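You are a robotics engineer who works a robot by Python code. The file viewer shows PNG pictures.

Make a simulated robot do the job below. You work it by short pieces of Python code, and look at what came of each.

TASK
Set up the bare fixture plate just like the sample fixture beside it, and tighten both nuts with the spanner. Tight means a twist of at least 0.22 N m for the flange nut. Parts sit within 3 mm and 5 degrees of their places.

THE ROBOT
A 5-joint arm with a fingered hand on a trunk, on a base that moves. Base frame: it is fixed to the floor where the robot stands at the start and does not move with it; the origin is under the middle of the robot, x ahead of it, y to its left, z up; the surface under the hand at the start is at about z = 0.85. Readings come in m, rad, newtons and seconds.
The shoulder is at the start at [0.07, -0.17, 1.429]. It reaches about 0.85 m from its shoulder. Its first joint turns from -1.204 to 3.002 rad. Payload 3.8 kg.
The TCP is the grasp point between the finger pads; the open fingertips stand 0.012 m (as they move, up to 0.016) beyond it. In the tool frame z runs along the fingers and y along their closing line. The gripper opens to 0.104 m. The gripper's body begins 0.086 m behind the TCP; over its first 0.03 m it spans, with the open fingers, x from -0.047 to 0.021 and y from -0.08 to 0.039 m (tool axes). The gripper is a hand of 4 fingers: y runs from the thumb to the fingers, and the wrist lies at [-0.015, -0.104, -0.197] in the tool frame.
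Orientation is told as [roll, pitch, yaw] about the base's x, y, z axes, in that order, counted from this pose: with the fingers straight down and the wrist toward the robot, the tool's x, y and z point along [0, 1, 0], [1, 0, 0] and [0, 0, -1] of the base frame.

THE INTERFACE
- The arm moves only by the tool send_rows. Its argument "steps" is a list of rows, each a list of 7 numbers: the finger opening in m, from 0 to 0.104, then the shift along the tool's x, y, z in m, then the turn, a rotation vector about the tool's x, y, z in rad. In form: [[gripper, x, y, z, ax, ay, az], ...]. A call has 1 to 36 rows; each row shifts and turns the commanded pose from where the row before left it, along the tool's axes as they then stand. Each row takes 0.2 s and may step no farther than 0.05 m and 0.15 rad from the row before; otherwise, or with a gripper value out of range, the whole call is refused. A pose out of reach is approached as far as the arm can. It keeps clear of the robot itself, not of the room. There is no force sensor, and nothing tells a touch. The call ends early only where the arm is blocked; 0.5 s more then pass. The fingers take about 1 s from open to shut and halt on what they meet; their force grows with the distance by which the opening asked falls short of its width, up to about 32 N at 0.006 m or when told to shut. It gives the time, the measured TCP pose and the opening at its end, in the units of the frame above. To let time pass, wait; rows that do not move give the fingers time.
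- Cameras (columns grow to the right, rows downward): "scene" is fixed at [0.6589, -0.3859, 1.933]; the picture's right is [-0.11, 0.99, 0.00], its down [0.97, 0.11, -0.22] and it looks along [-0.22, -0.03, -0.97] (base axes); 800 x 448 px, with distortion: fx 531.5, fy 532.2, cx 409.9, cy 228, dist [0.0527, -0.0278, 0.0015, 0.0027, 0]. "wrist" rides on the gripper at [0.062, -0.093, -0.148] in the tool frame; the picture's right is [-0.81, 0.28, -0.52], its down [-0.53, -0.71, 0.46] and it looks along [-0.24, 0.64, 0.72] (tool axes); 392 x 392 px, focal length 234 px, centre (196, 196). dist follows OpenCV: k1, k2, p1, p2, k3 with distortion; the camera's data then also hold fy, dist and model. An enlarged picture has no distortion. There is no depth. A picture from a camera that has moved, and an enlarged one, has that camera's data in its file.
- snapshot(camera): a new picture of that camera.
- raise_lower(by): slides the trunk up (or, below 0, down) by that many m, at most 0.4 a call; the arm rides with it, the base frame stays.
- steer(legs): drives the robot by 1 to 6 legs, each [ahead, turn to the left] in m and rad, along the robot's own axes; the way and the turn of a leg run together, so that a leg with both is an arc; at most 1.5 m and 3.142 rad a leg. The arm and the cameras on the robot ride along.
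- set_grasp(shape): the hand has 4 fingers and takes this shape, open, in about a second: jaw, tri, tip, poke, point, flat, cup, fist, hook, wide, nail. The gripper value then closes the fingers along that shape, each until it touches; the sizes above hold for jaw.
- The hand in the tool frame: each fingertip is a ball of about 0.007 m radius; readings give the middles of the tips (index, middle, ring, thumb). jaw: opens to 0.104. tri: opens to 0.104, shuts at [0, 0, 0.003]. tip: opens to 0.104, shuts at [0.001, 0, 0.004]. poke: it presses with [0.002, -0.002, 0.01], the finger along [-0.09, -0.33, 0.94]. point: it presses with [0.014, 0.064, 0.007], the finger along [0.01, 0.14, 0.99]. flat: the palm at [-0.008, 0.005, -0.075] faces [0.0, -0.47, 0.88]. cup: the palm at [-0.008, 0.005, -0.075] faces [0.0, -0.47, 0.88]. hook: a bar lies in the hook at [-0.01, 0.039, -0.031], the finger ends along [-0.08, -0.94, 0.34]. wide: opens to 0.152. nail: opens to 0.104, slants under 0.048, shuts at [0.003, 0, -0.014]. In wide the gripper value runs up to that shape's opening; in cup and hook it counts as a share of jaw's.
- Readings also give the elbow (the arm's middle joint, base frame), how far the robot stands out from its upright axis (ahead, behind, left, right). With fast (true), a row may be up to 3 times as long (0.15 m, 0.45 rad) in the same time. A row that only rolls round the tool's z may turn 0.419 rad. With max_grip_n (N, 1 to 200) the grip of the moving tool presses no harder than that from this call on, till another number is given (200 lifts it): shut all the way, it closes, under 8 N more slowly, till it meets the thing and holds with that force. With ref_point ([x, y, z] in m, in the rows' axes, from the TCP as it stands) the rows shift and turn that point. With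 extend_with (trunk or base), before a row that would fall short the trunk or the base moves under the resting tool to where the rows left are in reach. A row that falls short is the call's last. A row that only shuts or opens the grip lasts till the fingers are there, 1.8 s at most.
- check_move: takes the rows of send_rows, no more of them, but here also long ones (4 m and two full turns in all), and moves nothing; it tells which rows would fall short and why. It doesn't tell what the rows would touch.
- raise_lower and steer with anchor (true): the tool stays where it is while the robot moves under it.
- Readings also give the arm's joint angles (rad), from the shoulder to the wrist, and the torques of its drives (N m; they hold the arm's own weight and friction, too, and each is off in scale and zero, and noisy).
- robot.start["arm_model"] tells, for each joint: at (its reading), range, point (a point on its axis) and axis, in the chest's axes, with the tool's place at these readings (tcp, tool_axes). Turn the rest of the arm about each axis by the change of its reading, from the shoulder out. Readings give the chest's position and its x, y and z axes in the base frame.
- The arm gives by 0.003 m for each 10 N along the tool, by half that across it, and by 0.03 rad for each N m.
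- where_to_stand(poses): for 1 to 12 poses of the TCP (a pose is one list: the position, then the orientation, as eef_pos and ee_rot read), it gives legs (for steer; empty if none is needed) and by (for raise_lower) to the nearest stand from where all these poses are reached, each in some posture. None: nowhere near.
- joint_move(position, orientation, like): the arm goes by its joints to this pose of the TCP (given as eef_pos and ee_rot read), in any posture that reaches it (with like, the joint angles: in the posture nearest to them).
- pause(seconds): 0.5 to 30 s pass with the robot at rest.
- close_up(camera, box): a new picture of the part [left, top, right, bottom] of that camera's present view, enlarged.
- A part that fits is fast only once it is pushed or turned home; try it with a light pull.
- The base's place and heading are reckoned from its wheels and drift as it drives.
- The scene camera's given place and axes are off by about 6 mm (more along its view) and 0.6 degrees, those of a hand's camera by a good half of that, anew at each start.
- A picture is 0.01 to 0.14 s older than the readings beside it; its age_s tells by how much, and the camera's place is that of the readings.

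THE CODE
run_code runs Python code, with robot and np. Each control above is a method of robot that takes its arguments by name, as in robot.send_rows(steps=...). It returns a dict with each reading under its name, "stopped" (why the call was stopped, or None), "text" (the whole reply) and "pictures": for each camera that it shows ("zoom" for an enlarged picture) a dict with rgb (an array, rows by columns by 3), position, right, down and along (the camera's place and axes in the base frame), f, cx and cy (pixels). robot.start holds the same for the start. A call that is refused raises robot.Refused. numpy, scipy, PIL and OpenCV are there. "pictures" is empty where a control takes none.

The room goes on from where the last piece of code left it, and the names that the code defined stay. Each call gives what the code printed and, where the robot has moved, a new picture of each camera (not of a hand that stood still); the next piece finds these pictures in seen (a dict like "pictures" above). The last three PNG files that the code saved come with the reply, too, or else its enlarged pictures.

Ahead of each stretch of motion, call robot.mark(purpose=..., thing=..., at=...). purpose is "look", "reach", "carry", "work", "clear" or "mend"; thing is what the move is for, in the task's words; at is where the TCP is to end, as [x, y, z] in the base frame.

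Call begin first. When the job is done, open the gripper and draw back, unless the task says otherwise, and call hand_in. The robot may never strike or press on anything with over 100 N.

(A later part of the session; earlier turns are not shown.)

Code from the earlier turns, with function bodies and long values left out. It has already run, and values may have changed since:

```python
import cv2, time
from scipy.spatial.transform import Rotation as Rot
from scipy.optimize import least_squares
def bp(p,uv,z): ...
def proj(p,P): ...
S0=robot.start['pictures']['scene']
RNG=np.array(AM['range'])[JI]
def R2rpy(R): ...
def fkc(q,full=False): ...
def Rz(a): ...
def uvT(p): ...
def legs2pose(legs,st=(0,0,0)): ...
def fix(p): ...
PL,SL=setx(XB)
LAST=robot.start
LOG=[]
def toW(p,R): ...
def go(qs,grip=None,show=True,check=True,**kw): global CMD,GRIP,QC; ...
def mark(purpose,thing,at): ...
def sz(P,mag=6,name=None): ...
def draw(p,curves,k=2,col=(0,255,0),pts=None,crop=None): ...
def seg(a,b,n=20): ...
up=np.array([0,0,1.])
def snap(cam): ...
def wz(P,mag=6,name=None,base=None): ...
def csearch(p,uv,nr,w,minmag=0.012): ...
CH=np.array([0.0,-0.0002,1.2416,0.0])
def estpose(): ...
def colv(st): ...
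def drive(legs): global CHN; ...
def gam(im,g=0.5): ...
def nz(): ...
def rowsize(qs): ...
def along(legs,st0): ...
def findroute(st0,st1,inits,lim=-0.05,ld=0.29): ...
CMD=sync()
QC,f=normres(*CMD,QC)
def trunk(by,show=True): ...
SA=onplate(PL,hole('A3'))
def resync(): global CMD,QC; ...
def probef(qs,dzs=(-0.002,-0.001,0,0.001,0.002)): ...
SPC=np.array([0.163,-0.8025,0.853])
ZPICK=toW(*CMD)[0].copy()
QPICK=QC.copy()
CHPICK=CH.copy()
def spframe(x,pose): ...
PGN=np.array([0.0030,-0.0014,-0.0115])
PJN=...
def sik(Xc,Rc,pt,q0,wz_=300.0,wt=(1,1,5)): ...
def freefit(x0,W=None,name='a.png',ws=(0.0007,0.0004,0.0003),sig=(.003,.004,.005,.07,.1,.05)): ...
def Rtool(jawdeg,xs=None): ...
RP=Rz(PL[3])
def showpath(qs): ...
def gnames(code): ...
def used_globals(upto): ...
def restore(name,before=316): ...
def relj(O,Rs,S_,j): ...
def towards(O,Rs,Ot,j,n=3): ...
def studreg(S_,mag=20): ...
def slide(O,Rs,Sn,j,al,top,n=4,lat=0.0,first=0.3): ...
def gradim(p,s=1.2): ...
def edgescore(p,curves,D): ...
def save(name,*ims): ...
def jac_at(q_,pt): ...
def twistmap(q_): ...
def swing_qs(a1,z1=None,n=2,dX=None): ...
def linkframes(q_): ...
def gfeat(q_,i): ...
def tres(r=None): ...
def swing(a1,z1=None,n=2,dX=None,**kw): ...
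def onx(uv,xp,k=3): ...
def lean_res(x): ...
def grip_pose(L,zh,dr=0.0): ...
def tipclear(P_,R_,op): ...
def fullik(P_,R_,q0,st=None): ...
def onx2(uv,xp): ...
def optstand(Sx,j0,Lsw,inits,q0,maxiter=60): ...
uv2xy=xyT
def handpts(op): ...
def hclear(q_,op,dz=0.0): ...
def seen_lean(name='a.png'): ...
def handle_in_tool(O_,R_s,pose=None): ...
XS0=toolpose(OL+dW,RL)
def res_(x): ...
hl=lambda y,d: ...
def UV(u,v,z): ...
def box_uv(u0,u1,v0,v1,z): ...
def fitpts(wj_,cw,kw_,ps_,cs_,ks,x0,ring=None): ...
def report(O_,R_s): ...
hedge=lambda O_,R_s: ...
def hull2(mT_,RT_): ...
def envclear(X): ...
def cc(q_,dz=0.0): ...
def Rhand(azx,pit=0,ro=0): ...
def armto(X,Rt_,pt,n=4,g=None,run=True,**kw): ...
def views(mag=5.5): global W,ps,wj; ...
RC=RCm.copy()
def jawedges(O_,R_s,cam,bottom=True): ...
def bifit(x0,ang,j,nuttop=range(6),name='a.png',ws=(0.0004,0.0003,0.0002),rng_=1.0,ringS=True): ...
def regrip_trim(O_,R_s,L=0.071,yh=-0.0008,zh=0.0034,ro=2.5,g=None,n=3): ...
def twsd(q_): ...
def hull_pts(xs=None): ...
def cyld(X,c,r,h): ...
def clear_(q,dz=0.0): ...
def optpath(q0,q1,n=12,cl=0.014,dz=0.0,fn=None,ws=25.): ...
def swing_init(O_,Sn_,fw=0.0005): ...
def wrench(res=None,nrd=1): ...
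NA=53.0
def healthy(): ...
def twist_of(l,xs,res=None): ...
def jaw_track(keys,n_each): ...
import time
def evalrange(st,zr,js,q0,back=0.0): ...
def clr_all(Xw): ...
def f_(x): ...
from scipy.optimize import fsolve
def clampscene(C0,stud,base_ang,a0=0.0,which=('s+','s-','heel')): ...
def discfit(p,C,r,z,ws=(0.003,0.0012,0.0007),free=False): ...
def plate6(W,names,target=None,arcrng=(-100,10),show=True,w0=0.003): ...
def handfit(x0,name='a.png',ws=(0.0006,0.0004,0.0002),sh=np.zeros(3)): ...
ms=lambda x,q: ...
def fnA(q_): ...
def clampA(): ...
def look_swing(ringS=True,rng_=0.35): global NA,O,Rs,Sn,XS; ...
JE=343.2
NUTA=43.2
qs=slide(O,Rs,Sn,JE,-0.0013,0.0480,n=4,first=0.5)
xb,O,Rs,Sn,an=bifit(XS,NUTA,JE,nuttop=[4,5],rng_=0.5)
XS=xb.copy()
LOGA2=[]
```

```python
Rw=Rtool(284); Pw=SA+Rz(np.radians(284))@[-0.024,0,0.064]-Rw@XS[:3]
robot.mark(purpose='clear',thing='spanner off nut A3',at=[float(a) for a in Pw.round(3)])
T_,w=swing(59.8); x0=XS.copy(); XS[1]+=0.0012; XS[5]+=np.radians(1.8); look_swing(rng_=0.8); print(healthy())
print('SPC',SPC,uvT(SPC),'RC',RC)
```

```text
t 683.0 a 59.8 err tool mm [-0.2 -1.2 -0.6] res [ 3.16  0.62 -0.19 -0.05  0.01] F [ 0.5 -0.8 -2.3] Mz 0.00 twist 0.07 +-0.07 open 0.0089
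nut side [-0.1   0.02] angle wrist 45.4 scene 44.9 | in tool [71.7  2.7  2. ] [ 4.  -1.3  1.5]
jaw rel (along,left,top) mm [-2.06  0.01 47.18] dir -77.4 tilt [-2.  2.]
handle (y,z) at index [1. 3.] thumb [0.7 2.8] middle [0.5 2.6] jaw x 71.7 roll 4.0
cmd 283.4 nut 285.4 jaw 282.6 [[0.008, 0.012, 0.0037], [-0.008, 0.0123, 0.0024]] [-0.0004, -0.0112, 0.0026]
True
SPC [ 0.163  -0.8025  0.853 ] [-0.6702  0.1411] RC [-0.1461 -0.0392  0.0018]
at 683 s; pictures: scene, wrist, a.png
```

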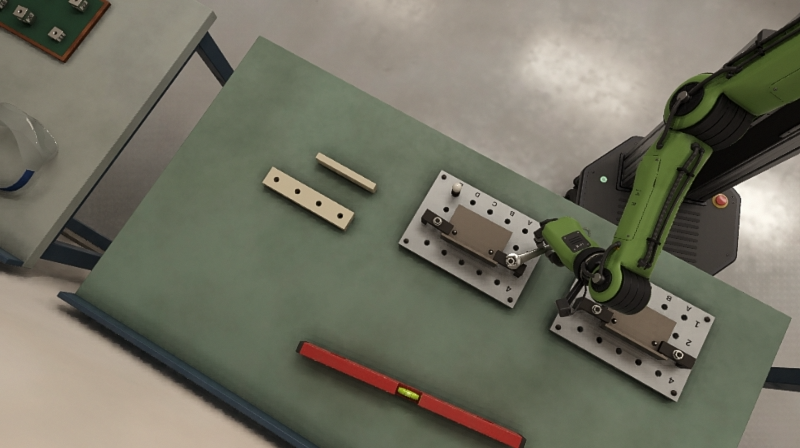

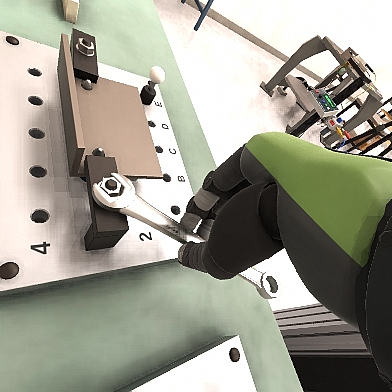

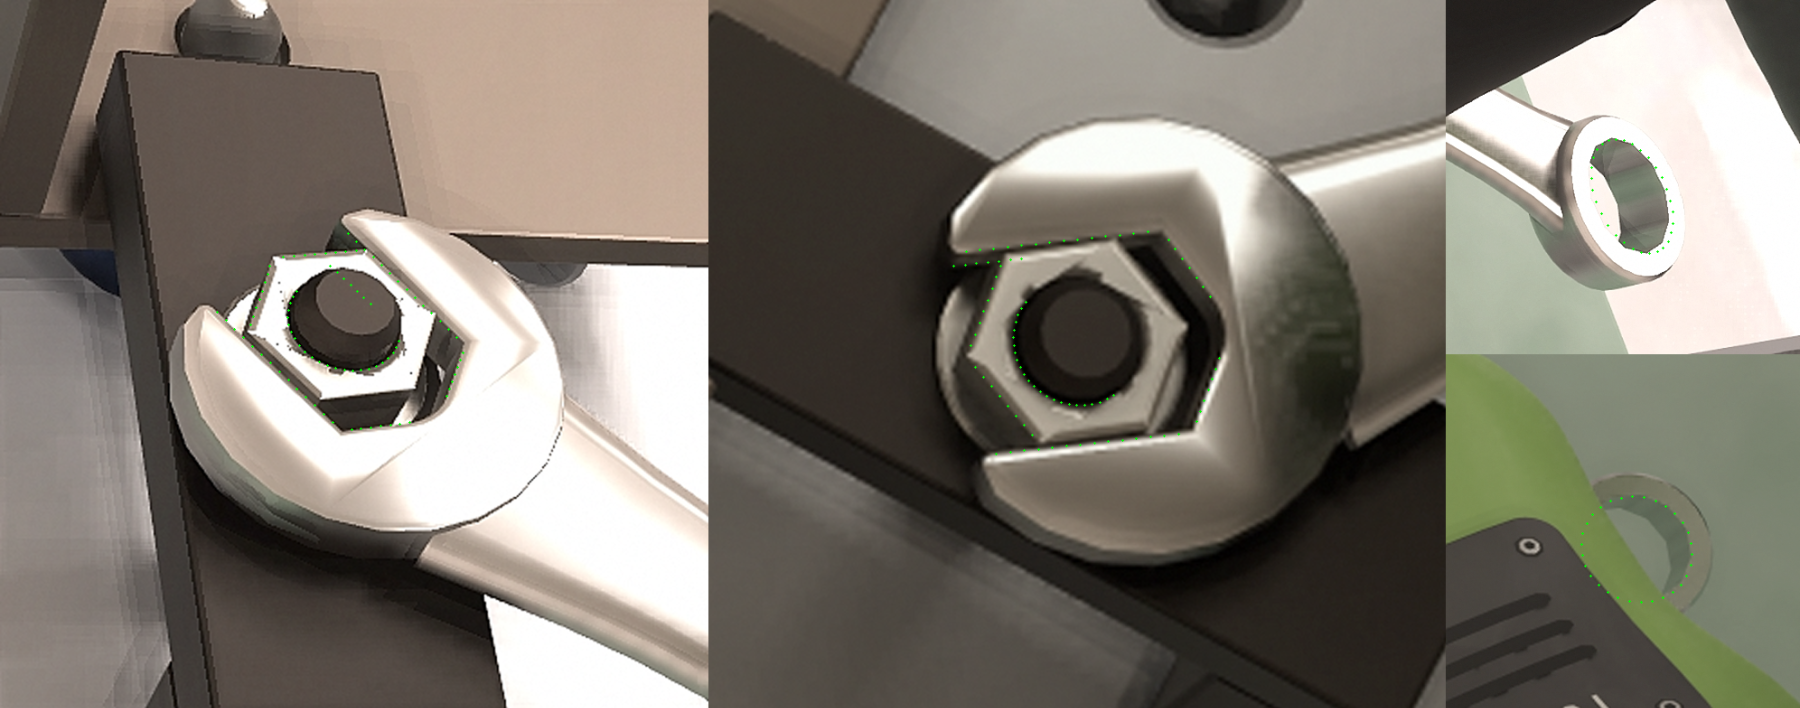

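```python
OPL=np.array([0.235,-0.836,0.8575]); JPL=-38.5
def placeq(st,q0,zr=None):
    A=Rz(st[2]); Rc=A.T@Rtool(JPL); xy=A[:2,:2].T@(OPL[:2]-st[:2])
    def f(x):
        p_,R_=fkc(x[:5]); return np.r_[(p_+R_@XS[:3]-np.r_[xy,x[5]])*500,Rot.from_matrix(Rc.T@R_).as_rotvec()*10]
    s=least_squares(f,np.r_[q0,-0.55],bounds=(np.r_[RNG[:,0]+0.08,-0.61],np.r_[RNG[:,1]-0.08,-0.25]),max_nfev=60)
    return s.x[:5],s.x[5],np.degrees(np.linalg.norm(s.fun[3:])/10),np.linalg.norm(s.fun[:3])/500
t0=time.time(); cand=[]
for h_ in (-35,-25,-15,-5,5,15):
    for u_ in (0.1,0.0,-0.1,-0.2,-0.3):
        for v_ in (-0.15,-0.25,-0.35):
            st=np.r_[uv2xy(u_,v_),np.radians(h_)]
            if colv(st)>-0.06: continue
            q_,zr,e_,d_=placeq(st,np.array([-0.4,0.85,1.3,-0.8,1.6]))
            if e_<2.0 and d_<0.001: cand.append((h_,u_,v_,zr,q_)); print(h_,u_,v_,'zr %.3f e %.1f'%(zr,e_),q_.round(2))
print(time.time()-t0)
```

```text
-35 0.1 -0.15 zr -0.519 e 0.0 [ 0.64  0.73  0.23 -0.56  0.99]
-35 0.1 -0.25 zr -0.338 e 0.0 [ 0.78  0.77  0.74 -1.17  0.89]
-35 0.0 -0.15 zr -0.540 e 0.0 [ 0.12  0.69  1.07 -1.    1.33]
-35 0.0 -0.25 zr -0.393 e 0.0 [ 0.43  0.7   1.22 -1.39  1.14]
-35 -0.1 -0.15 zr -0.473 e 0.0 [-0.09  0.71  1.68 -1.44  1.47]
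-35 -0.1 -0.25 zr -0.275 e 0.4 [ 0.44  0.69  1.76 -1.93  1.13]
-35 -0.2 -0.15 zr -0.370 e 1.7 [-0.08  0.69  2.17 -1.93  1.45]
-25 0.1 -0.25 zr -0.438 e 0.0 [ 0.81  0.87  0.15 -0.68  0.96]
-25 0.0 -0.15 zr -0.610 e 0.0 [ 0.07  0.71  0.69 -0.7   1.5 ]
-25 0.0 -0.25 zr -0.533 e 0.0 [ 0.3   0.73  0.76 -0.94  1.35]
-25 0.0 -0.35 zr -0.314 e 0.0 [ 0.66  0.81  1.01 -1.45  1.08]
-25 -0.1 -0.15 zr -0.562 e 0.0 [-0.26  0.74  1.42 -1.17  1.72]
-25 -0.1 -0.25 zr -0.493 e 0.0 [ 0.05  0.71  1.39 -1.37  1.52]
-25 -0.1 -0.35 zr -0.257 e 0.8 [ 0.58  0.77  1.47 -1.85  1.15]
-25 -0.2 -0.15 zr -0.472 e 0.0 [-0.37  0.76  1.97 -1.64  1.8 ]
-25 -0.2 -0.25 zr -0.378 e 0.0 [ 0.05  0.71  1.93 -1.91  1.51]
-15 0.0 -0.25 zr -0.583 e 0.0 [ 0.4   0.77  0.18 -0.53  1.41]
-15 0.0 -0.35 zr -0.479 e 0.0 [ 0.57  0.82  0.4  -0.88  1.27]
-15 -0.1 -0.15 zr -0.610 e 0.9 [-0.39  0.75  1.22 -0.99  1.94]
-15 -0.1 -0.25 zr -0.591 e 0.0 [-0.05  0.71  1.02 -1.04  1.71]
-15 -0.1 -0.35 zr -0.506 e 0.0 [ 0.24  0.74  0.98 -1.22  1.52]
-15 -0.2 -0.15 zr -0.549 e 0.0 [-0.54  0.77  1.74 -1.4   2.04]
-15 -0.2 -0.25 zr -0.522 e 0.0 [-0.21  0.72  1.6  -1.5   1.82]
-15 -0.2 -0.35 zr -0.429 e 0.0 [ 0.14  0.72  1.53 -1.7   1.59]
-15 -0.3 -0.15 zr -0.438 e 0.4 [-0.53  0.76  2.26 -1.93  2.03]
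-5 0.1 -0.35 zr -0.250 e 1.9 [ 1.05  1.27  0.11 -0.94  0.81]
-5 -0.1 -0.35 zr -0.588 e 0.0 [ 0.26  0.75  0.45 -0.82  1.63]
-5 -0.2 -0.15 zr -0.604 e 0.0 [-0.64  0.73  1.52 -1.21  2.23]
-5 -0.2 -0.25 zr -0.610 e 0.0 [-0.3   0.69  1.27 -1.21  2.  ]
-5 -0.2 -0.35 zr -0.569 e 0.0 [-0.    0.7   1.1  -1.27  1.81]
-5 -0.3 -0.15 zr -0.513 e 0.0 [-0.71  0.74  2.05 -1.68  2.28]
-5 -0.3 -0.25 zr -0.519 e 0.0 [-0.37  0.69  1.81 -1.7   2.05]
-5 -0.3 -0.35 zr -0.474 e 0.0 [-0.05  0.69  1.64 -1.78  1.84]
5 -0.3 -0.15 zr -0.572 e 0.0 [-0.81  0.68  1.83 -1.48  2.45]
5 -0.3 -0.25 zr -0.610 e 0.0 [-0.46  0.64  1.48 -1.41  2.23]
5 -0.3 -0.35 zr -0.601 e 0.0 [-0.15  0.64  1.21 -1.38  2.04]
15 -0.3 -0.15 zr -0.610 e 0.7 [-0.87  0.61  1.65 -1.32  2.59]
2.247668981552124
at 683 s; pictures: none, as the robot has not moved
```

```python
STP=np.r_[uv2xy(-0.02,-0.21),np.radians(-30)]
XS_now=XS.copy(); XS=np.r_[0.0717,0.001,0.0012,np.radians([2.5,-0.7,0.0])]
qP,zrP,e_,d_=placeq(STP,np.array([0.25,0.7,1.1,-1.1,1.3])); print(qP.round(2),zrP,e_,STP,colv(STP))
A_=Rz(STP[2]); qT,e_,d_=sik(np.r_[A_[:2,:2].T@(OPL[:2]-STP[:2]),zrP+0.018],A_.T@Rtool(JPL),XS[:3],qP); print(qT.round(2),e_.round(1))
XS=XS_now.copy()
qs1=jaw_track([(284.6,-0.0190,0.0503),(286,-0.024,0.068)],[3,2])
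def fnA2(q_):
    P_,R_=toW(*fkc(q_)); c=clr_all(P_+hull_pts()@R_.T); return np.array([c[k] for k in ('ownwall','ownflat','ownstudA','ownclA','ownstudE','smpball','smpclE','smpwall','smpstudE')])
qs2=optpath(qs1[-1],qT,n=16,cl=0.025,fn=fnA2,ws=5.)
qs=qs1+list(qs2); pf=showpath(qs)
print([int(fnA2(q_).min()*1e3) for q_ in qs])
st0=np.array([CH[0],CH[1],CH[3]])
legs=findroute(st0,STP,[[[0.1,-1.7],[0.35,1.3]],[[0.0,-1.6],[0.4,0],[0,1.1]]],lim=-0.07,ld=0.32)
for d1 in (0.05,0.1,0.15,0.2):
    sol=fsolve(lambda x:legs2pose([[d1,x[0]],[x[1],x[2]]],st0)-STP,[-2.0,0.35,1.6]); lg=[[d1,round(float(sol[0]),4)],[round(float(sol[1]),4),round(float(sol[2]),4)]]; v_=along(lg,st0); print(lg,v_[:,0].max().round(3),v_[:,1].min().round(3))
```

```text
[ 0.21  0.69  1.   -1.08  1.36] -0.5330887075832924 1.285160114740799e-09 [ 0.1015 -0.0662 -0.5236] -0.24552099860653664
[ 0.18  0.71  1.09 -1.15  1.37] [-1.3 -0.4  0. ]
tilt left [0.1 0.2 0.3 1.3 2.3]
[ 0.4704 -0.2084  0.9174] [ 0.18  0.48  1.18 -1.88  2.32] [  -0.   -2. -150.] {'wall': 22, 'studA': -1, 'clA': 1}
[ 0.4687 -0.2017  0.9186] [ 0.16  0.48  1.23 -1.9   2.32] [  -0.   -1. -149.] {'wall': 29, 'studA': -1, 'clA': 3}
[ 0.4673 -0.1969  0.9196] [ 0.14  0.47  1.26 -1.91  2.32] [  -0.   -1. -149.] {'studA': 3, 'clA': 4}
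[ 0.4664 -0.1945  0.9284] [ 0.12  0.48  1.31 -1.94  2.32] [   0.   -2. -148.] {'studA': 5, 'clA': 13}
[ 0.4655 -0.1922  0.9373] [ 0.1   0.49  1.36 -1.97  2.31] [   0.   -2. -147.] {'studA': 13, 'clA': 22}
[ 0.4705 -0.1951  0.9405] [ 0.11  0.49  1.36 -1.96  2.29] [   0.   -1. -146.] {'studA': 14, 'clA': 25}
[ 0.4789 -0.2001  0.9457] [ 0.11  0.51  1.37 -1.95  2.25] [   1.   -1. -144.] {'wall': 28, 'studA': 19, 'clA': 30}
[ 0.4895 -0.2068  0.9519] [ 0.12  0.52  1.37 -1.93  2.2 ] [   1.   -0. -141.] {'wall': 25, 'studA': 25}
[ 0.501  -0.215   0.9581] [ 0.13  0.54  1.38 -1.89  2.14] [   1.    0. -138.] {'wall': 27}
[ 0.5127 -0.2242  0.9633] [ 0.13  0.56  1.37 -1.85  2.07] [   1.    0. -133.] {}
[ 0.5238 -0.2341  0.9671] [ 0.14  0.59  1.36 -1.8   2.  ] [   1.    1. -129.] {}
[ 0.534  -0.2443  0.9692] [ 0.14  0.61  1.34 -1.73  1.92] [   1.    1. -124.] {}
[ 0.543  -0.2544  0.9696] [ 0.15  0.63  1.31 -1.66  1.83] [   1.    0. -119.] {'wall': 28}
[ 0.551  -0.2641  0.9688] [ 0.15  0.65  1.28 -1.58  1.75] [   1.   -0. -113.] {'wall': 26}
[ 0.558  -0.2728  0.9672] [ 0.15  0.66  1.24 -1.5   1.67] [   1.   -1. -108.] {'wall': 25}
[ 0.5643 -0.2803  0.9654] [ 0.16  0.68  1.2  -1.42  1.6 ] [   0.   -1. -104.] {'wall': 27}
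[ 0.5702 -0.2864  0.9638] [ 0.16  0.69  1.17 -1.34  1.53] [  0.  -2. -99.] {'wall': 30}
[ 0.5756 -0.2909  0.9628] [ 0.17  0.7   1.14 -1.27  1.47] [  0.  -3. -95.] {'wall': 29}
[ 0.5804 -0.294   0.9622] [ 0.17  0.7   1.12 -1.21  1.43] [  0.  -3. -92.] {'wall': 29}
[ 0.5841 -0.296   0.9621] [ 0.18  0.71  1.1  -1.17  1.39] [  0.  -4. -90.] {'wall': 28}
[ 0.5864 -0.2969  0.9622] [ 0.18  0.71  1.09 -1.15  1.37] [  0.  -4. -88.] {'wall': 27}
['-2:ok', '-1:ok', '0:ok', '1:ok', '2:ok'] (np.float64(0.0165), np.float64(0.091))
[0, 0, 2, 5, 12, 13, 18, 24, 27, 32, 34, 33, 27, 26, 24, 26, 29, 29, 28, 28, 27]
[[-0.0001, -1.5752], [0.4125, -0.0], [0.0002, 1.1357]] col -0.106 leg 0.349
[[0.05, -2.7486], [0.4767, 2.3091]] -0.104 0.333
[[0.1, -2.7856], [0.4368, 2.3461]] -0.087 0.314
[[0.15, -2.8219], [0.3969, 2.3824]] -0.072 0.296
[[0.2, -2.8575], [0.357, 2.418]] -0.054 0.279
at 683 s; pictures: scene, wrist
```

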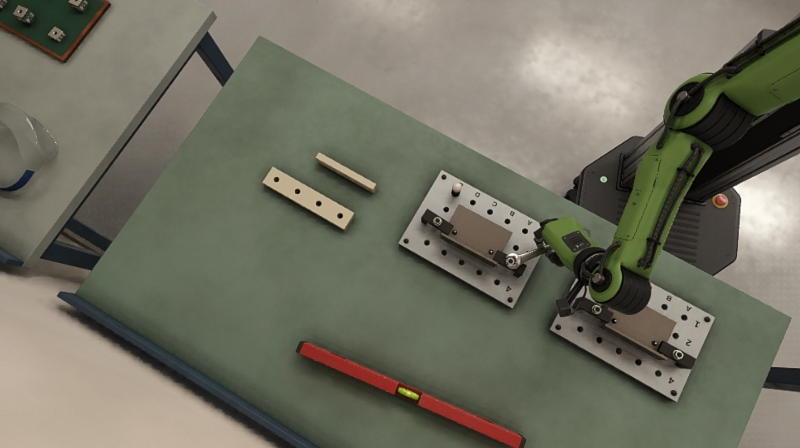

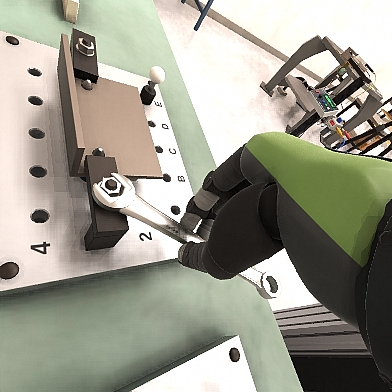

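```python
XS=np.r_[0.0717,0.001,0.0012,np.radians([2.5,-0.7,0.0])]
qT,e_,d_=sik(np.r_[A_[:2,:2].T@(OPL[:2]-STP[:2]),zrP+0.036],A_.T@Rtool(JPL),XS[:3],qP); print(qT.round(2),e_.round(1))
XS=XS_now.copy()
qs1=jaw_track([(284.6,-0.0190,0.0503),(288,-0.023,0.064)],[3,2])
qs2=optpath(qs1[-1],qT,n=13,cl=0.03,fn=fnA2,ws=5.)
qs=qs1+list(qs2); pf=probef(qs); print(pf,rowsize(qs),[int(fnA2(q_).min()*1e3) for q_ in qs],np.array(qs)[:,3].min())
assert all(p.endswith('ok') for p in pf)
r=go(qs); resync(); NUTA=45.2; print(LAST['opening'],tres().round(2))
```

```text
[ 0.16  0.73  1.17 -1.21  1.38] [-2.6 -0.8  0. ]
tilt left [0.1 0.2 0.3 1.5 2.7]
['-2:ok', '-1:ok', '0:ok', '1:ok', '2:ok'] (np.float64(0.0229), np.float64(0.105)) [0, 0, 2, 4, 8, 10, 17, 26, 37, 34, 35, 29, 31, 34, 41, 44, 46, 45] -1.942152408187861
t 686.9 stop None pos [ 0.5146 -0.2954  0.9831] rpy [  0.    -4.93 -88.51] open 0.0087 err mm [-0.   0.7  1. ] deg [ 0.14 -0.09 -0.12] tq [ 7.46 12.72  4.35  0.25  0.11]
0.0087 [2.98 0.92 0.33 0.02 0.03]
at 687 s; pictures: scene, wrist
```

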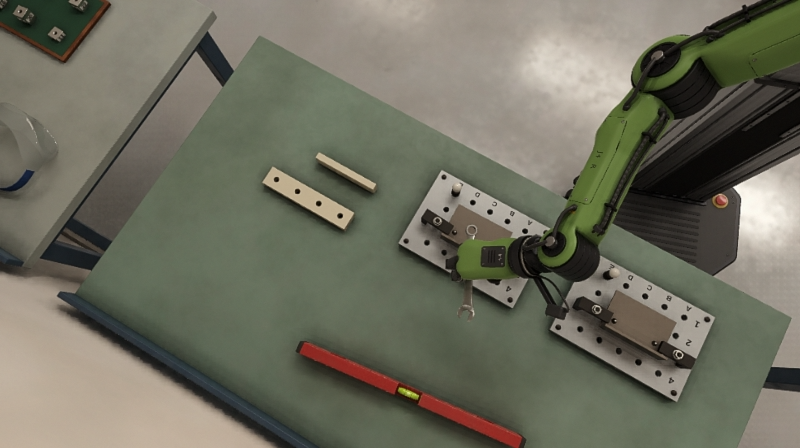

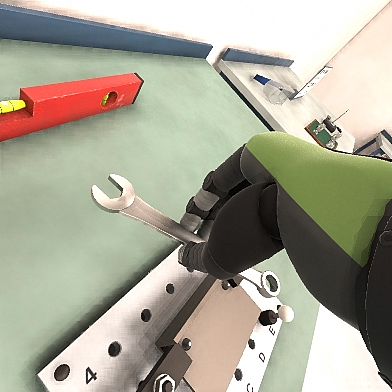

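```python
st0=np.array([CH[0],CH[1],CH[3]])
sol=fsolve(lambda x:legs2pose([[0.04,x[0]],[x[1],0],[0.05,x[2]]],st0)-STP,[-1.65,0.35,1.2]); lg=[[0.04,round(float(sol[0]),4)],[round(float(sol[1]),4),0.0],[0.05,round(float(sol[2]),4)]]
v_=along(lg,st0); print(lg,v_[:,0].max().round(3),v_[:,1].min().round(3))
assert v_[:,0].max()<-0.08 and v_[:,1].min()>0.31
robot.mark(purpose='carry',thing='spanner back to its place on the bench',at=[0.169,-0.807,0.865])
r=drive(lg); resync(); print(LAST['chest position'],CH,LAST['opening'])
s0=robot.start['pictures']['scene']['rgb']; save('a.png',cv2.resize(s0[60:260,120:400],None,fx=3,fy=3,interpolation=cv2.INTER_CUBIC))
```

```text
[[0.04, -1.7072], [0.3481, 0.0], [0.05, 1.2677]] -0.129 0.327
t 696.7 stop None pos [ 0.1696 -0.8063  0.9825] rpy [  -0.06   -5.1  -113.54] open 0.0082 err mm [0.2 0.  0.1] deg [-0.06 -0.    0.03] tq [ 7.75 12.27  3.88  0.31  0.09]
[0.0789, -0.0647, 1.4785] [ 0.1015 -0.0662  1.478  -0.5236] 0.0082
at 697 s; pictures: scene, wrist, a.png
```

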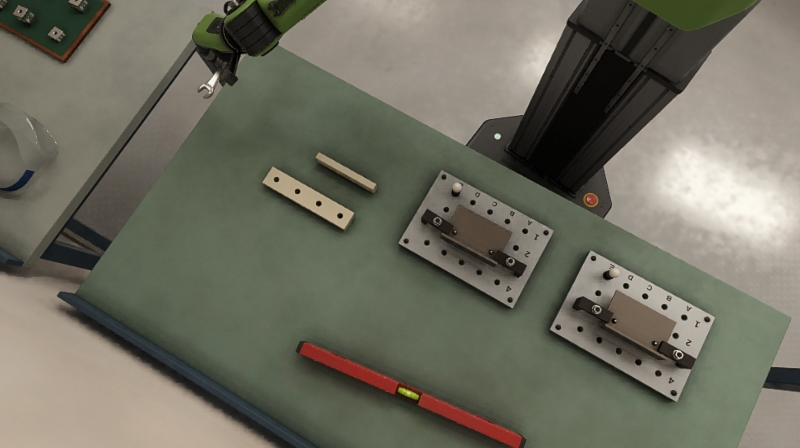

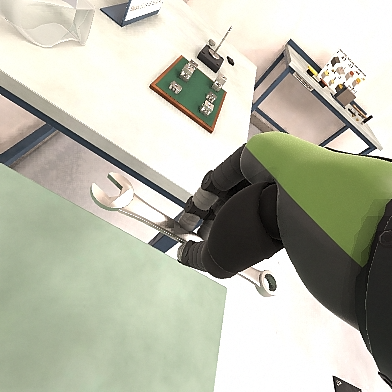

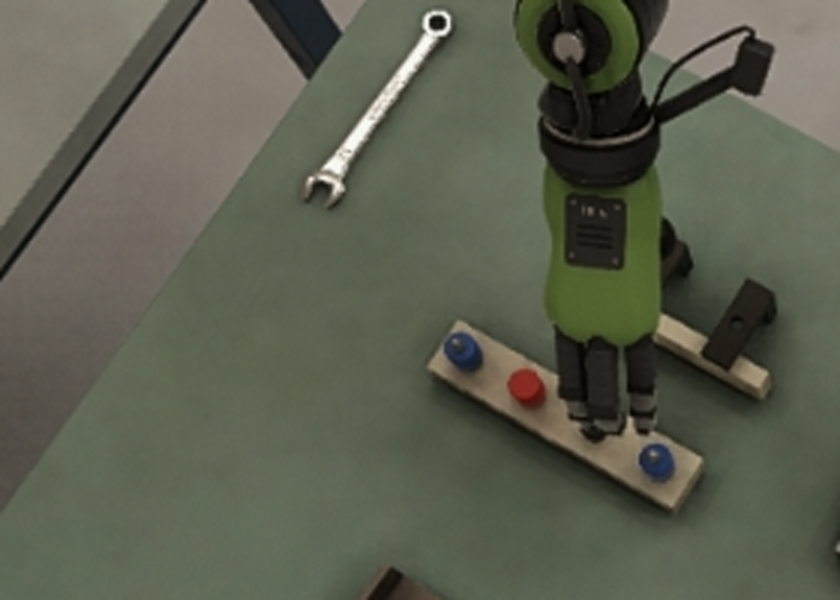

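```python
def edgefit(p,A,B,w=0.02,n=40,z=0.85):
    q_=fix(p); pts=np.array([A+(B-A)*s_ for s_ in np.linspace(0,1,n)])
    for ww in (w,0.004,0.0015):
        uv=proj(q_,pts); t=np.gradient(uv,axis=0); nr=np.c_[t[:,1],-t[:,0]]; nr/=np.linalg.norm(nr,axis=1)[:,None]
        e,ok=csearch(p,uv,nr,max(1.5,ww*q_['f']/np.linalg.norm(pts.mean(0)-q_['position']))); P_=bp(q_,e[ok],z)
        d=(pts[-1]-pts[0]); d/=np.linalg.norm(d); nn=np.array([-d[1],d[0],0]); s_=(P_-pts[0])@d; o_=(P_-pts[0])@nn
        c=least_squares(lambda c:c[0]+c[1]*s_-o_,[np.median(o_),0],loss='cauchy',f_scale=0.0005).x; pts=pts+(c[0]+c[1]*((pts-pts[0])@d))[:,None]*nn
    return pts
ps_=sz(UV(-0.68,0.2,0.85),2.2); W_=snap('wrist'); pw_=wz(UV(-0.70,0.13,0.85),1.3,base=W_)
c0=bp(fix(S0),np.array([[260,37.0],[76,292.0]]),0.85); print([uvT(c).round(4) for c in c0])
uE=uvT(c0[0])[0]
eS=edgefit(ps_,UV(uE,0.2,0.85),UV(uE,0.42,0.85),w=0.008); fS=edgefit(ps_,UV(-0.62,0,0.85),UV(-0.48,0,0.85),w=0.008)
print('scene left edge',uvT(eS[0]).round(4),uvT(eS[-1]).round(4),'front',uvT(fS[0]).round(4),uvT(fS[-1]).round(4))
save('a.png',draw(ps_,[eS,fS],k=1),draw(pw_,[seg(UV(uE,0.0,0.85),UV(uE,0.35,0.85),40),seg(UV(uE,0.0,0.85),UV(-0.55,0.0,0.85),30)],k=2))
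```

```text
[array([-0.7284,  0.0065]), array([-0.7281,  0.6667])]
scene left edge [-0.7316  0.2   ] [-0.7302  0.42  ] front [-0.62    0.0024] [-0.48    0.0016]
at 697 s; pictures: a.png
```

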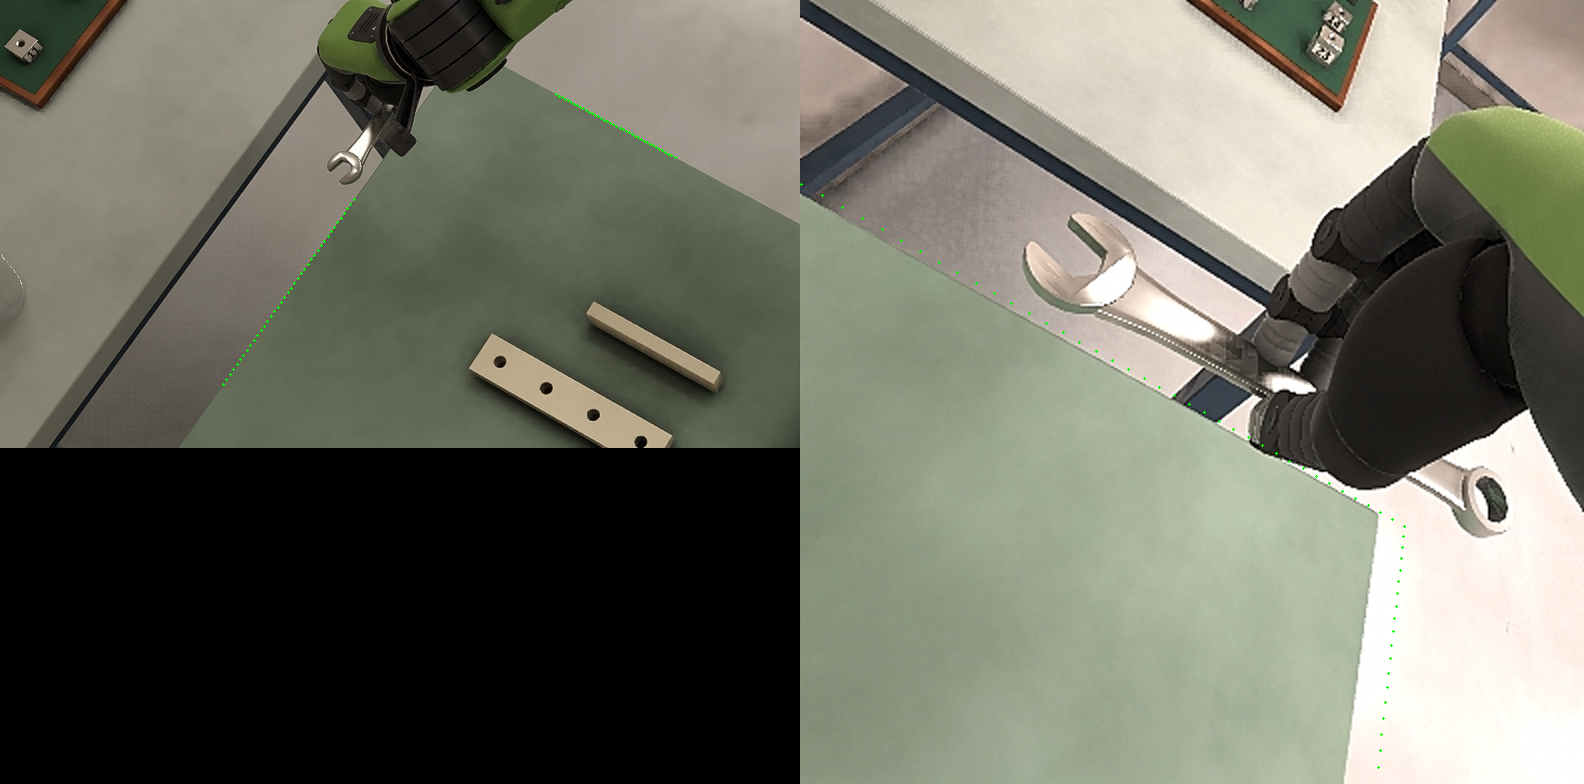

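```python
def benchfix():
    W_=snap('wrist'); pw_=wz(UV(-0.70,0.13,0.85),1.3,base=W_)
    e1=edgefit(pw_,UV(-0.725,0.16,0.85),UV(-0.725,0.32,0.85),w=0.012); e2=edgefit(pw_,UV(-0.71,0.012,0.85),UV(-0.58,0.012,0.85),w=0.018)
    c=fix(pw_)['position'][:2]
    def T(x,P_): return (P_[:,:2]-c)@Rz(x[2])[:2,:2].T+c+x[:2]
    def f(x):
        a=np.array([uvT(p_) for p_ in T(x,e1[[0,-1]])]); b=np.array([uvT(p_) for p_ in T(x,e2[[0,-1]])])
        return np.r_[a[:,0]-(-0.7316+(a[:,1]-0.2)*0.0064),b[:,1]-(0.0024-(b[:,0]+0.62)*0.0057)]*1e3
    s=least_squares(f,np.zeros(3),x_scale=0.01); print((s.x*1e3).round(1),s.fun.round(2))
    CH[:2]=T(s.x,np.array([CH[:3]]))[0]; CH[3]+=s.x[2]; return draw(pw_,[e1,e2],k=2)
im=benchfix(); im=benchfix(); print(CH,uvT(CH),np.degrees(CH[3]))
P_,R_=estpose(); O_,R_s=spframe(XS,(P_,R_)); pr=sz(O_,8); print('jaw',O_,uvT(O_),'tcp',uvT(P_))
save('a.png',im,draw(pr,jawedges(O_,R_s,fix(pr)['position']),k=1))
ims=[clampscene(PL,'E3',np.pi/2,-0.06),clampscene(PL,'A3',-np.pi/2)]
pa=sz(PL[:3]+RP@[-0.02,0,0.02],3.6); pb=sz(SL[:3]+RP@[-0.02,0,0.02],3.6)
save('b.png',np.vstack([gam(pa['rgb'],0.75),ims[0]]),np.vstack([gam(pb['rgb'],0.75),ims[1]]))
```

```text
[-15.4   0.1  -9.1] [-0.14  0.14 -0.18  0.18]
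[ 0.   0.  -0.5] [-0.04  0.04 -0.05  0.05]
[ 0.0926 -0.0645  1.478  -0.5333] [-0.022  -0.2189] -30.55535068981899
jaw [ 0.2175 -0.8373  0.9806] [-0.6803  0.205 ] tcp [-0.6767  0.1333]
E3 offset [0.51 0.21] turn -3.62
A3 offset [0.05 0.87] turn 0.55
at 697 s; pictures: a.png, b.png
```

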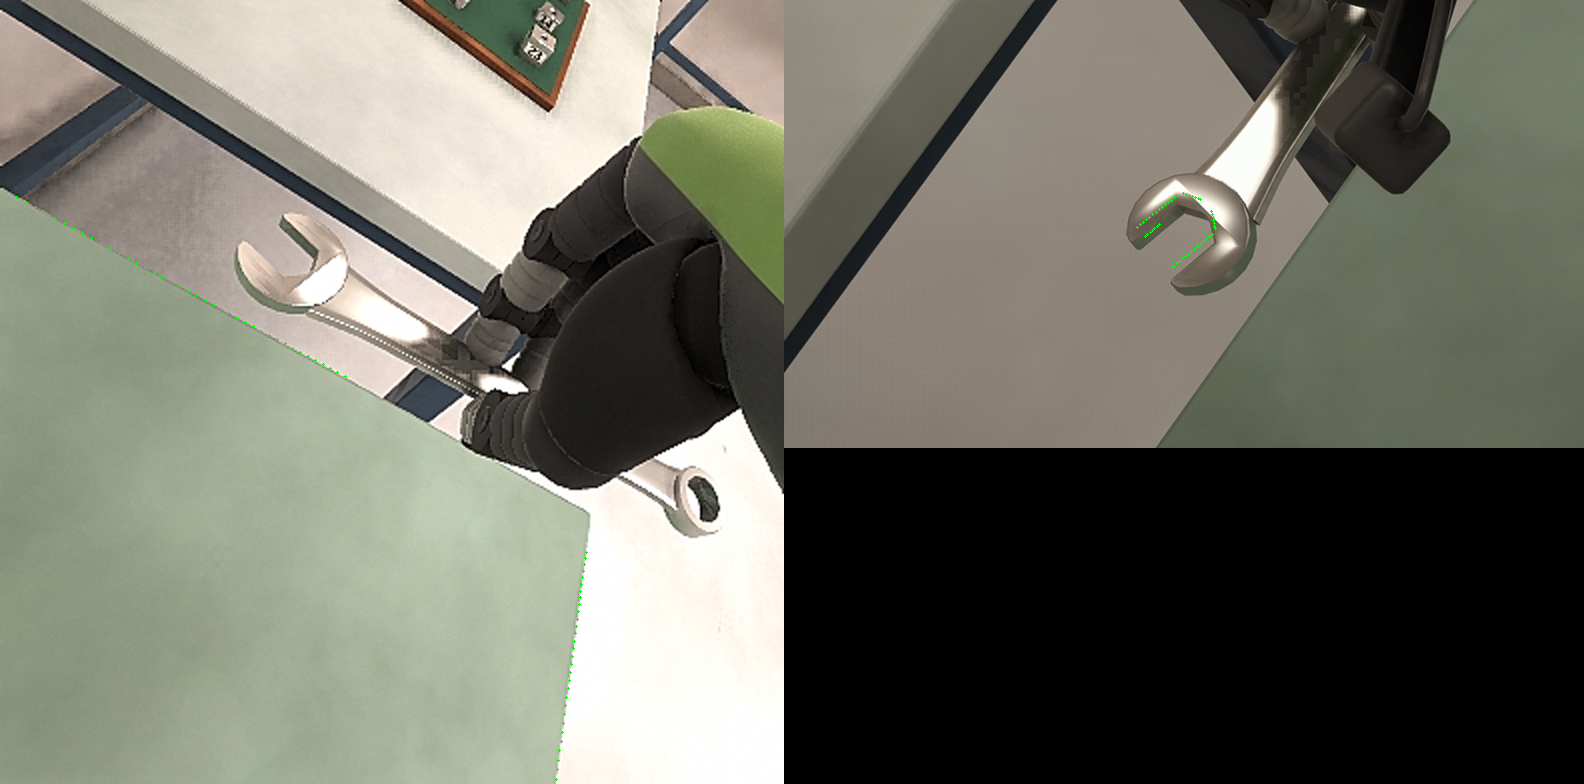

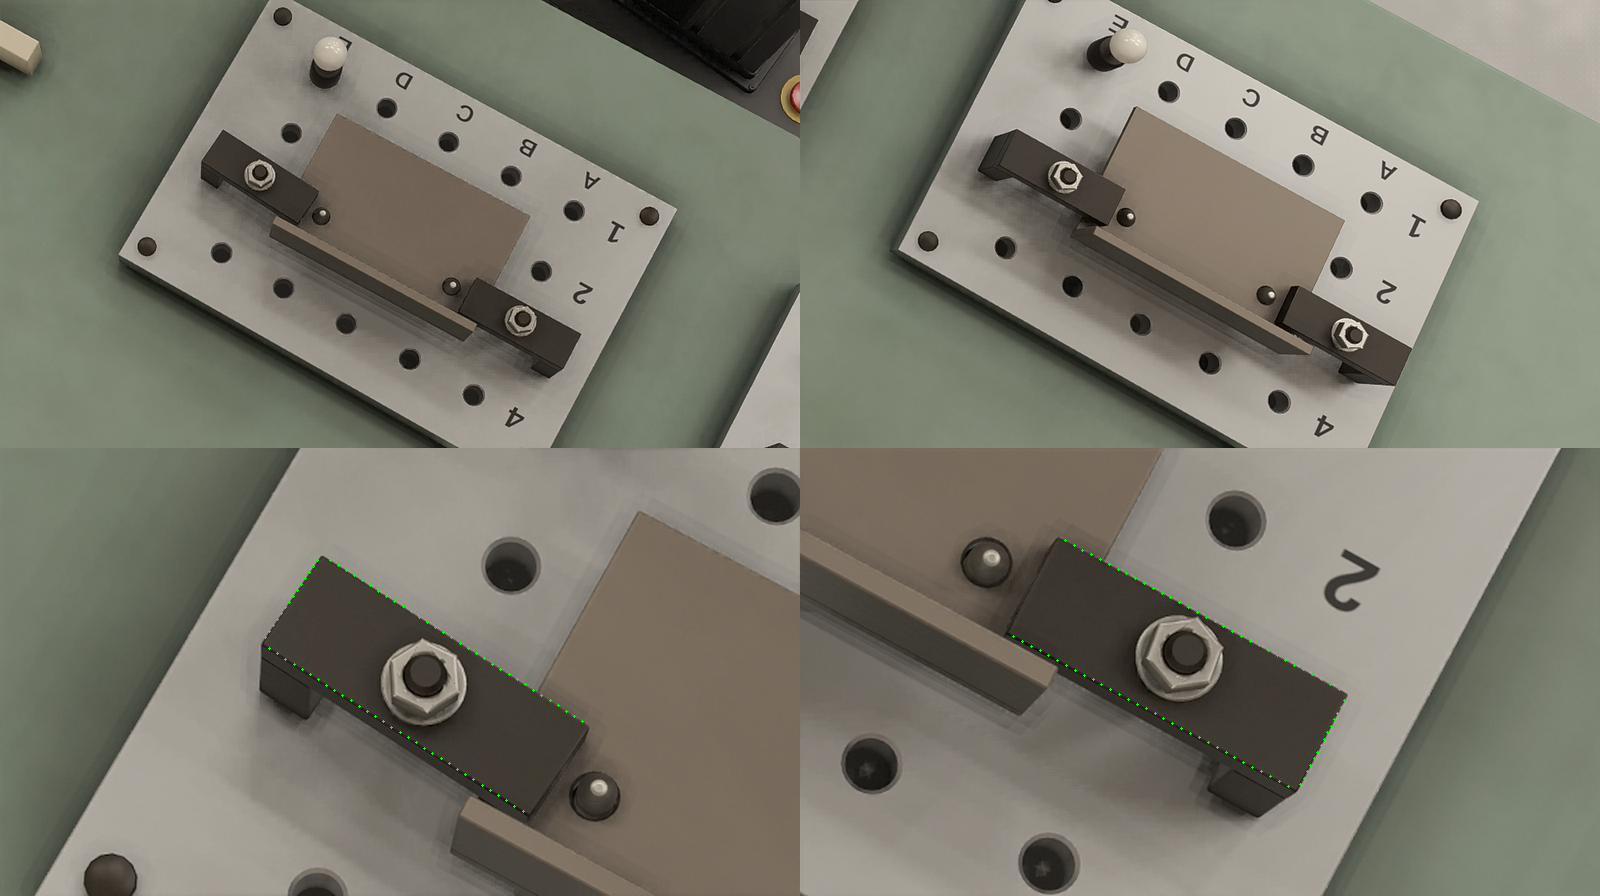

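```python
idx=[i for i,l in enumerate(LOG) if 'eef_pos' in l and l['eef_pos'][1]<-0.72 and l['eef_pos'][2]<0.93]
for i in idx[:40]:
    l=LOG[i]; ft=np.array(l['fingertips'])
    print(i,l['time'],l['shape'],np.round(l['eef_pos'],4),np.degrees(l['ee_rot']).round(1),'op',l['opening'],'idx',(ft[0]*1e3).round(1),'th',(ft[3]*1e3).round(1))
print(ZPICK,CHPICK,np.round(QPICK,2),PGN,PJN,np.round(XS0,4))
```

```text
53 90.1 tri [ 0.5795 -0.7452  0.8728] [ 0.2  0.2 64.6] op 0.0374 idx [ 8.7 24.5  3.5] th [  0.2 -25.7   3.2]
54 92.4 tri [ 0.5791 -0.7462  0.8717] [ 0.2  0.1 64.6] op 0.0043 idx [7.8 8.4 3.4] th [-0.1 -5.6  2.7]
55 93.4 tri [ 0.5788 -0.7458  0.9011] [ 0.2  0.2 64.7] op 0.0026 idx [ 8.1 11.4  3.9] th [ 1.3 -3.   0.9]
81 142.5 tip [ 0.687  -0.8099  0.8641] [-0.1 -0.2 39. ] op 0.0285 idx [ 0.9 21.6  4.3] th [  0.2 -21.9   3.6]
82 143.1 tip [ 0.6865 -0.8098  0.8618] [-0.1 -0.2 39. ] op 0.0286 idx [-0.1 22.   4.2] th [  0.4 -22.7   3.3]
83 143.8 tip [ 0.6855 -0.8109  0.8634] [-0.1 -0.1 39. ] op 0.0117 idx [-0.4 14.7  4.9] th [ -0.4 -16.7   3.9]
84 144.9 tip [ 0.6873 -0.8093  0.8886] [ 0.1  0.  39.1] op 0.0 idx [1.8 6.2 4.2] th [ 0.1 -7.6  2.5]
85 145.8 nail [ 0.6872 -0.81    0.8898] [ 0.1  0.  39.1] op 0.0923 idx [ 0.4 53.5  4.5] th [  0.7 -58.1   1. ]
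86 147.8 nail [ 0.6872 -0.8099  0.8898] [ 0.1  0.  39.1] op 0.0273 idx [  2.2  17.8 -14.1] th [  2.5 -21.  -16.1]
87 148.4 nail [ 0.6863 -0.8126  0.8965] [ 0.1 -0.1 39.1] op 0.0281 idx [  2.1  21.8 -14.2] th [  1.8 -21.9 -14.4]
88 149.6 nail [ 0.6868 -0.8125  0.8455] [ 0.1  0.  39.1] op 0.0281 idx [  2.1  21.8 -14.2] th [  1.8 -21.9 -14.4]
89 150.2 nail [ 0.6869 -0.8124  0.8436] [ 0.1 -0.1 39.1] op 0.0283 idx [  2.1  21.8 -14.2] th [  1.8 -21.9 -14.4]
90 151.1 nail [ 0.6865 -0.8113  0.843 ] [ 0.1 -0.1 39.1] op 0.0129 idx [  3.4  12.9 -13.1] th [  2.1 -15.5 -13.5]
91 152.0 nail [ 0.6878 -0.8132  0.8536] [ 0.2 -0.1 39.2] op 0.0104 idx [  3.9  12.  -14.1] th [  3.2 -15.3 -15.3]
217 534.6 nail [ 0.196  -0.8084  0.8687] [   0.2    0.  -111.3] op 0.026 idx [  2.2  19.9 -12.9] th [  3.  -21.5 -15. ]
218 535.9 nail [ 0.2007 -0.8106  0.8635] [   0.2    0.  -111.3] op 0.026 idx [  2.2  19.9 -12.9] th [  3.  -21.5 -15. ]
219 536.8 nail [ 0.2013 -0.8105  0.847 ] [   0.2    0.  -111.3] op 0.026 idx [  2.2  19.9 -12.9] th [  3.  -21.5 -15. ]
220 537.4 nail [ 0.1997 -0.8116  0.8436] [   0.2   -0.1 -111.2] op 0.0267 idx [  1.8  20.4 -14.3] th [  3.  -21.5 -15. ]
221 538.0 nail [ 0.2002 -0.8116  0.8422] [   0.2    0.  -111.2] op 0.0276 idx [  2.   20.7 -13.3] th [  3.  -21.5 -15. ]
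222 538.9 nail [ 0.1998 -0.8113  0.8425] [   0.2    0.  -111.2] op 0.0124 idx [  2.8  12.1 -13.8] th [  3.3 -14.7 -14.2]
223 539.6 nail [ 0.2006 -0.8113  0.842 ] [   0.2    0.  -111.2] op 0.0101 idx [  2.9  10.8 -14.4] th [  3.4 -13.1 -15.6]
224 540.5 nail [ 0.2021 -0.8112  0.8561] [   0.2   -0.1 -111.2] op 0.0071 idx [  3.7   9.9 -14.4] th [  3.1 -13.9 -15.6]
225 541.4 nail [ 0.2013 -0.8123  0.8688] [   0.2   -0.2 -111.2] op 0.006 idx [  4.9   7.9 -14.5] th [  3.5 -13.4 -13.2]
226 542.4 nail [ 0.201  -0.8114  0.8482] [   0.     0.1 -111.2] op 0.0014 idx [  3.9   5.8 -14.1] th [  3.2  -7.8 -16.3]
227 543.9 nail [ 0.201  -0.8118  0.8482] [   0.     0.1 -111.2] op 0.0265 idx [  2.   19.8 -13.8] th [  1.1 -20.7 -15.5]
228 545.0 nail [ 0.1937 -0.8306  0.8531] [   1.4   -2.2 -111.1] op 0.0266 idx [  2.   19.8 -13.8] th [  1.1 -20.7 -15.5]
229 545.9 nail [ 0.1941 -0.8308  0.8818] [   1.5   -2.3 -111. ] op 0.0266 idx [  2.   19.8 -13.8] th [  1.1 -20.7 -15.5]
230 546.8 tri [ 0.1939 -0.8306  0.882 ] [   1.5   -2.3 -111. ] op 0.0976 idx [ 7.8 54.6  3.7] th [  1.  -58.7   1.8]
231 548.5 tri [ 0.2101 -0.8204  0.8954] [  -0.2   -1.7 -107. ] op 0.0275 idx [ 7.7 20.   3.4] th [ -0.9 -22.3   2.6]
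232 549.5 tri [ 0.208  -0.8198  0.8678] [  -0.3   -1.5 -107.1] op 0.0208 idx [ 7.7 16.6  4.6] th [ -0.1 -17.5   3.2]
233 550.4 tri [ 0.21   -0.8167  0.8619] [   0.    -1.5 -107. ] op 0.0203 idx [ 7.7 16.6  4.6] th [  1.2 -15.3   2.2]
234 551.7 tri [ 0.2098 -0.8155  0.8631] [   0.1   -1.5 -107. ] op 0.0049 idx [8.2 9.6 4.6] th [ -0.2 -11.9   2.7]
235 552.5 tri [ 0.2085 -0.8195  0.8682] [   0.1   -1.7 -107.1] op 0.0027 idx [8.7 5.5 2.7] th [ 0.1 -5.   1.7]
236 553.4 tri [ 0.209  -0.82    0.8752] [   0.1   -1.5 -107.1] op 0.0 idx [7.2 1.8 4. ] th [-1.2 -5.8  2.7]
237 554.4 nail [ 0.2091 -0.8199  0.8753] [   0.1   -1.5 -107.1] op 0.0949 idx [ 1.  52.9  3.7] th [  0.1 -57.2   1.6]
238 557.5 nail [ 0.2071 -0.8138  0.8836] [  -0.2   -0.9 -104.6] op 0.0222 idx [  3.1  16.8 -13.7] th [  2.4 -19.1 -15.1]
239 558.6 nail [ 0.2063 -0.8149  0.8459] [  -0.2   -0.9 -104.6] op 0.0245 idx [  2.6  19.4 -14.1] th [  1.8 -21.4 -13.9]
240 559.1 nail [ 0.2073 -0.8157  0.8412] [  -0.2   -0.9 -104.7] op 0.0248 idx [  2.6  19.4 -14.1] th [  1.8 -21.4 -13.9]
241 559.8 nail [ 0.2074 -0.8157  0.841 ] [  -0.2   -0.9 -104.7] op 0.0149 idx [  3.4  13.3 -13.7] th [  2.4 -14.6 -15.5]
242 560.8 nail [ 0.2068 -0.8156  0.8511] [  -0.1   -1.  -104.6] op 0.0087 idx [  3.   10.2 -13.9] th [  2.2 -12.9 -14.8]
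[ 0.1662 -0.8069  0.842 ] [-0.0264 -0.4295  1.3636  0.0873] [-0.63  0.58  2.08 -1.84  2.32] [ 0.003  -0.0014 -0.0115] [ 0.073  -0.0014 -0.0115] [ 0.0819  0.0025  0.002   0.0722 -0.0396  0.0369]
at 697 s; pictures: none, as the robot has not moved
```

```python
xh=freefit(np.r_[0.0717,0.0015,0.0015,np.radians([3.5,-1.0,0.5])],sig=(.001,.0015,.001,.05,.02,.03))[0]; XS=xh.copy()
Pt=UV(-0.662,0.145,0.8635); Rt_=Rtool(JPL)
qd,cz,e_=fullik(Pt,Rt_,QC); print(qd.round(2),cz,e_.round(2),np.degrees(R2rpy(Rt_)).round(1))
by=round(cz-CH[2],3); print(by,'tcp after trunk',toW(*CMD)[0][2]+by)
assert toW(*CMD)[0][2]+by>0.875
mark('carry','spanner back to its place on the bench',Pt)
r=trunk(by); resync(); print(LAST['chest position'],CH)
armto(Pt+0.002*up,Rt_,np.zeros(3),n=5)
print(tres().round(2))
views()
```

```text
jaw in tool [72.1  1.6  1.3] deg [ 2.7 -1.   0.7]
[ 0.18  0.68  1.11 -1.15  1.36] 1.3814367886073486 [-0. -0.  0.] [   1.    -2.7 -112.8]
-0.097 tcp after trunk 0.8853891477022794
t 698.3 stop None pos [ 0.1546 -0.8072  0.8873] rpy [  -0.06   -5.1  -114.07] open 0.0075 err mm [ 1.5 -1.8  1.9] deg [-0.1  -0.04  0.01] tq [ 7.62 11.82  3.8   0.31  0.08]
[0.0791, -0.0646, 1.3815] [ 0.0926 -0.0645  1.381  -0.5333]
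to [ 0.1698 -0.7966  0.8655] [   0.9   -2.9 -112.8] [ 0.18  0.69  1.12 -1.16  1.36] ['-2:ok', '-1:ok', '0:ok', '1:ok', '2:ok'] (np.float64(0.0075), np.float64(0.013))
t 699.6 stop None pos [ 0.1694 -0.7969  0.8659] rpy [   1.09   -2.92 -112.68] open 0.0105 err mm [-0.5 -0.3  0.4] deg [-0.08 -0.14  0.14] tq [ 8.33 11.69  4.11  0.28  0.05]
[ 3.67  0.3  -0.01  0.05 -0.02]
[[0.0078, 0.0101, 0.0028], [-0.0094, 0.0109, 0.0038], [-0.025, -0.0038, -0.0646], [-0.0016, -0.0106, 0.0019]] 0.0105
at 700 s; pictures: scene, wrist, a.png, w.png, s.png
```

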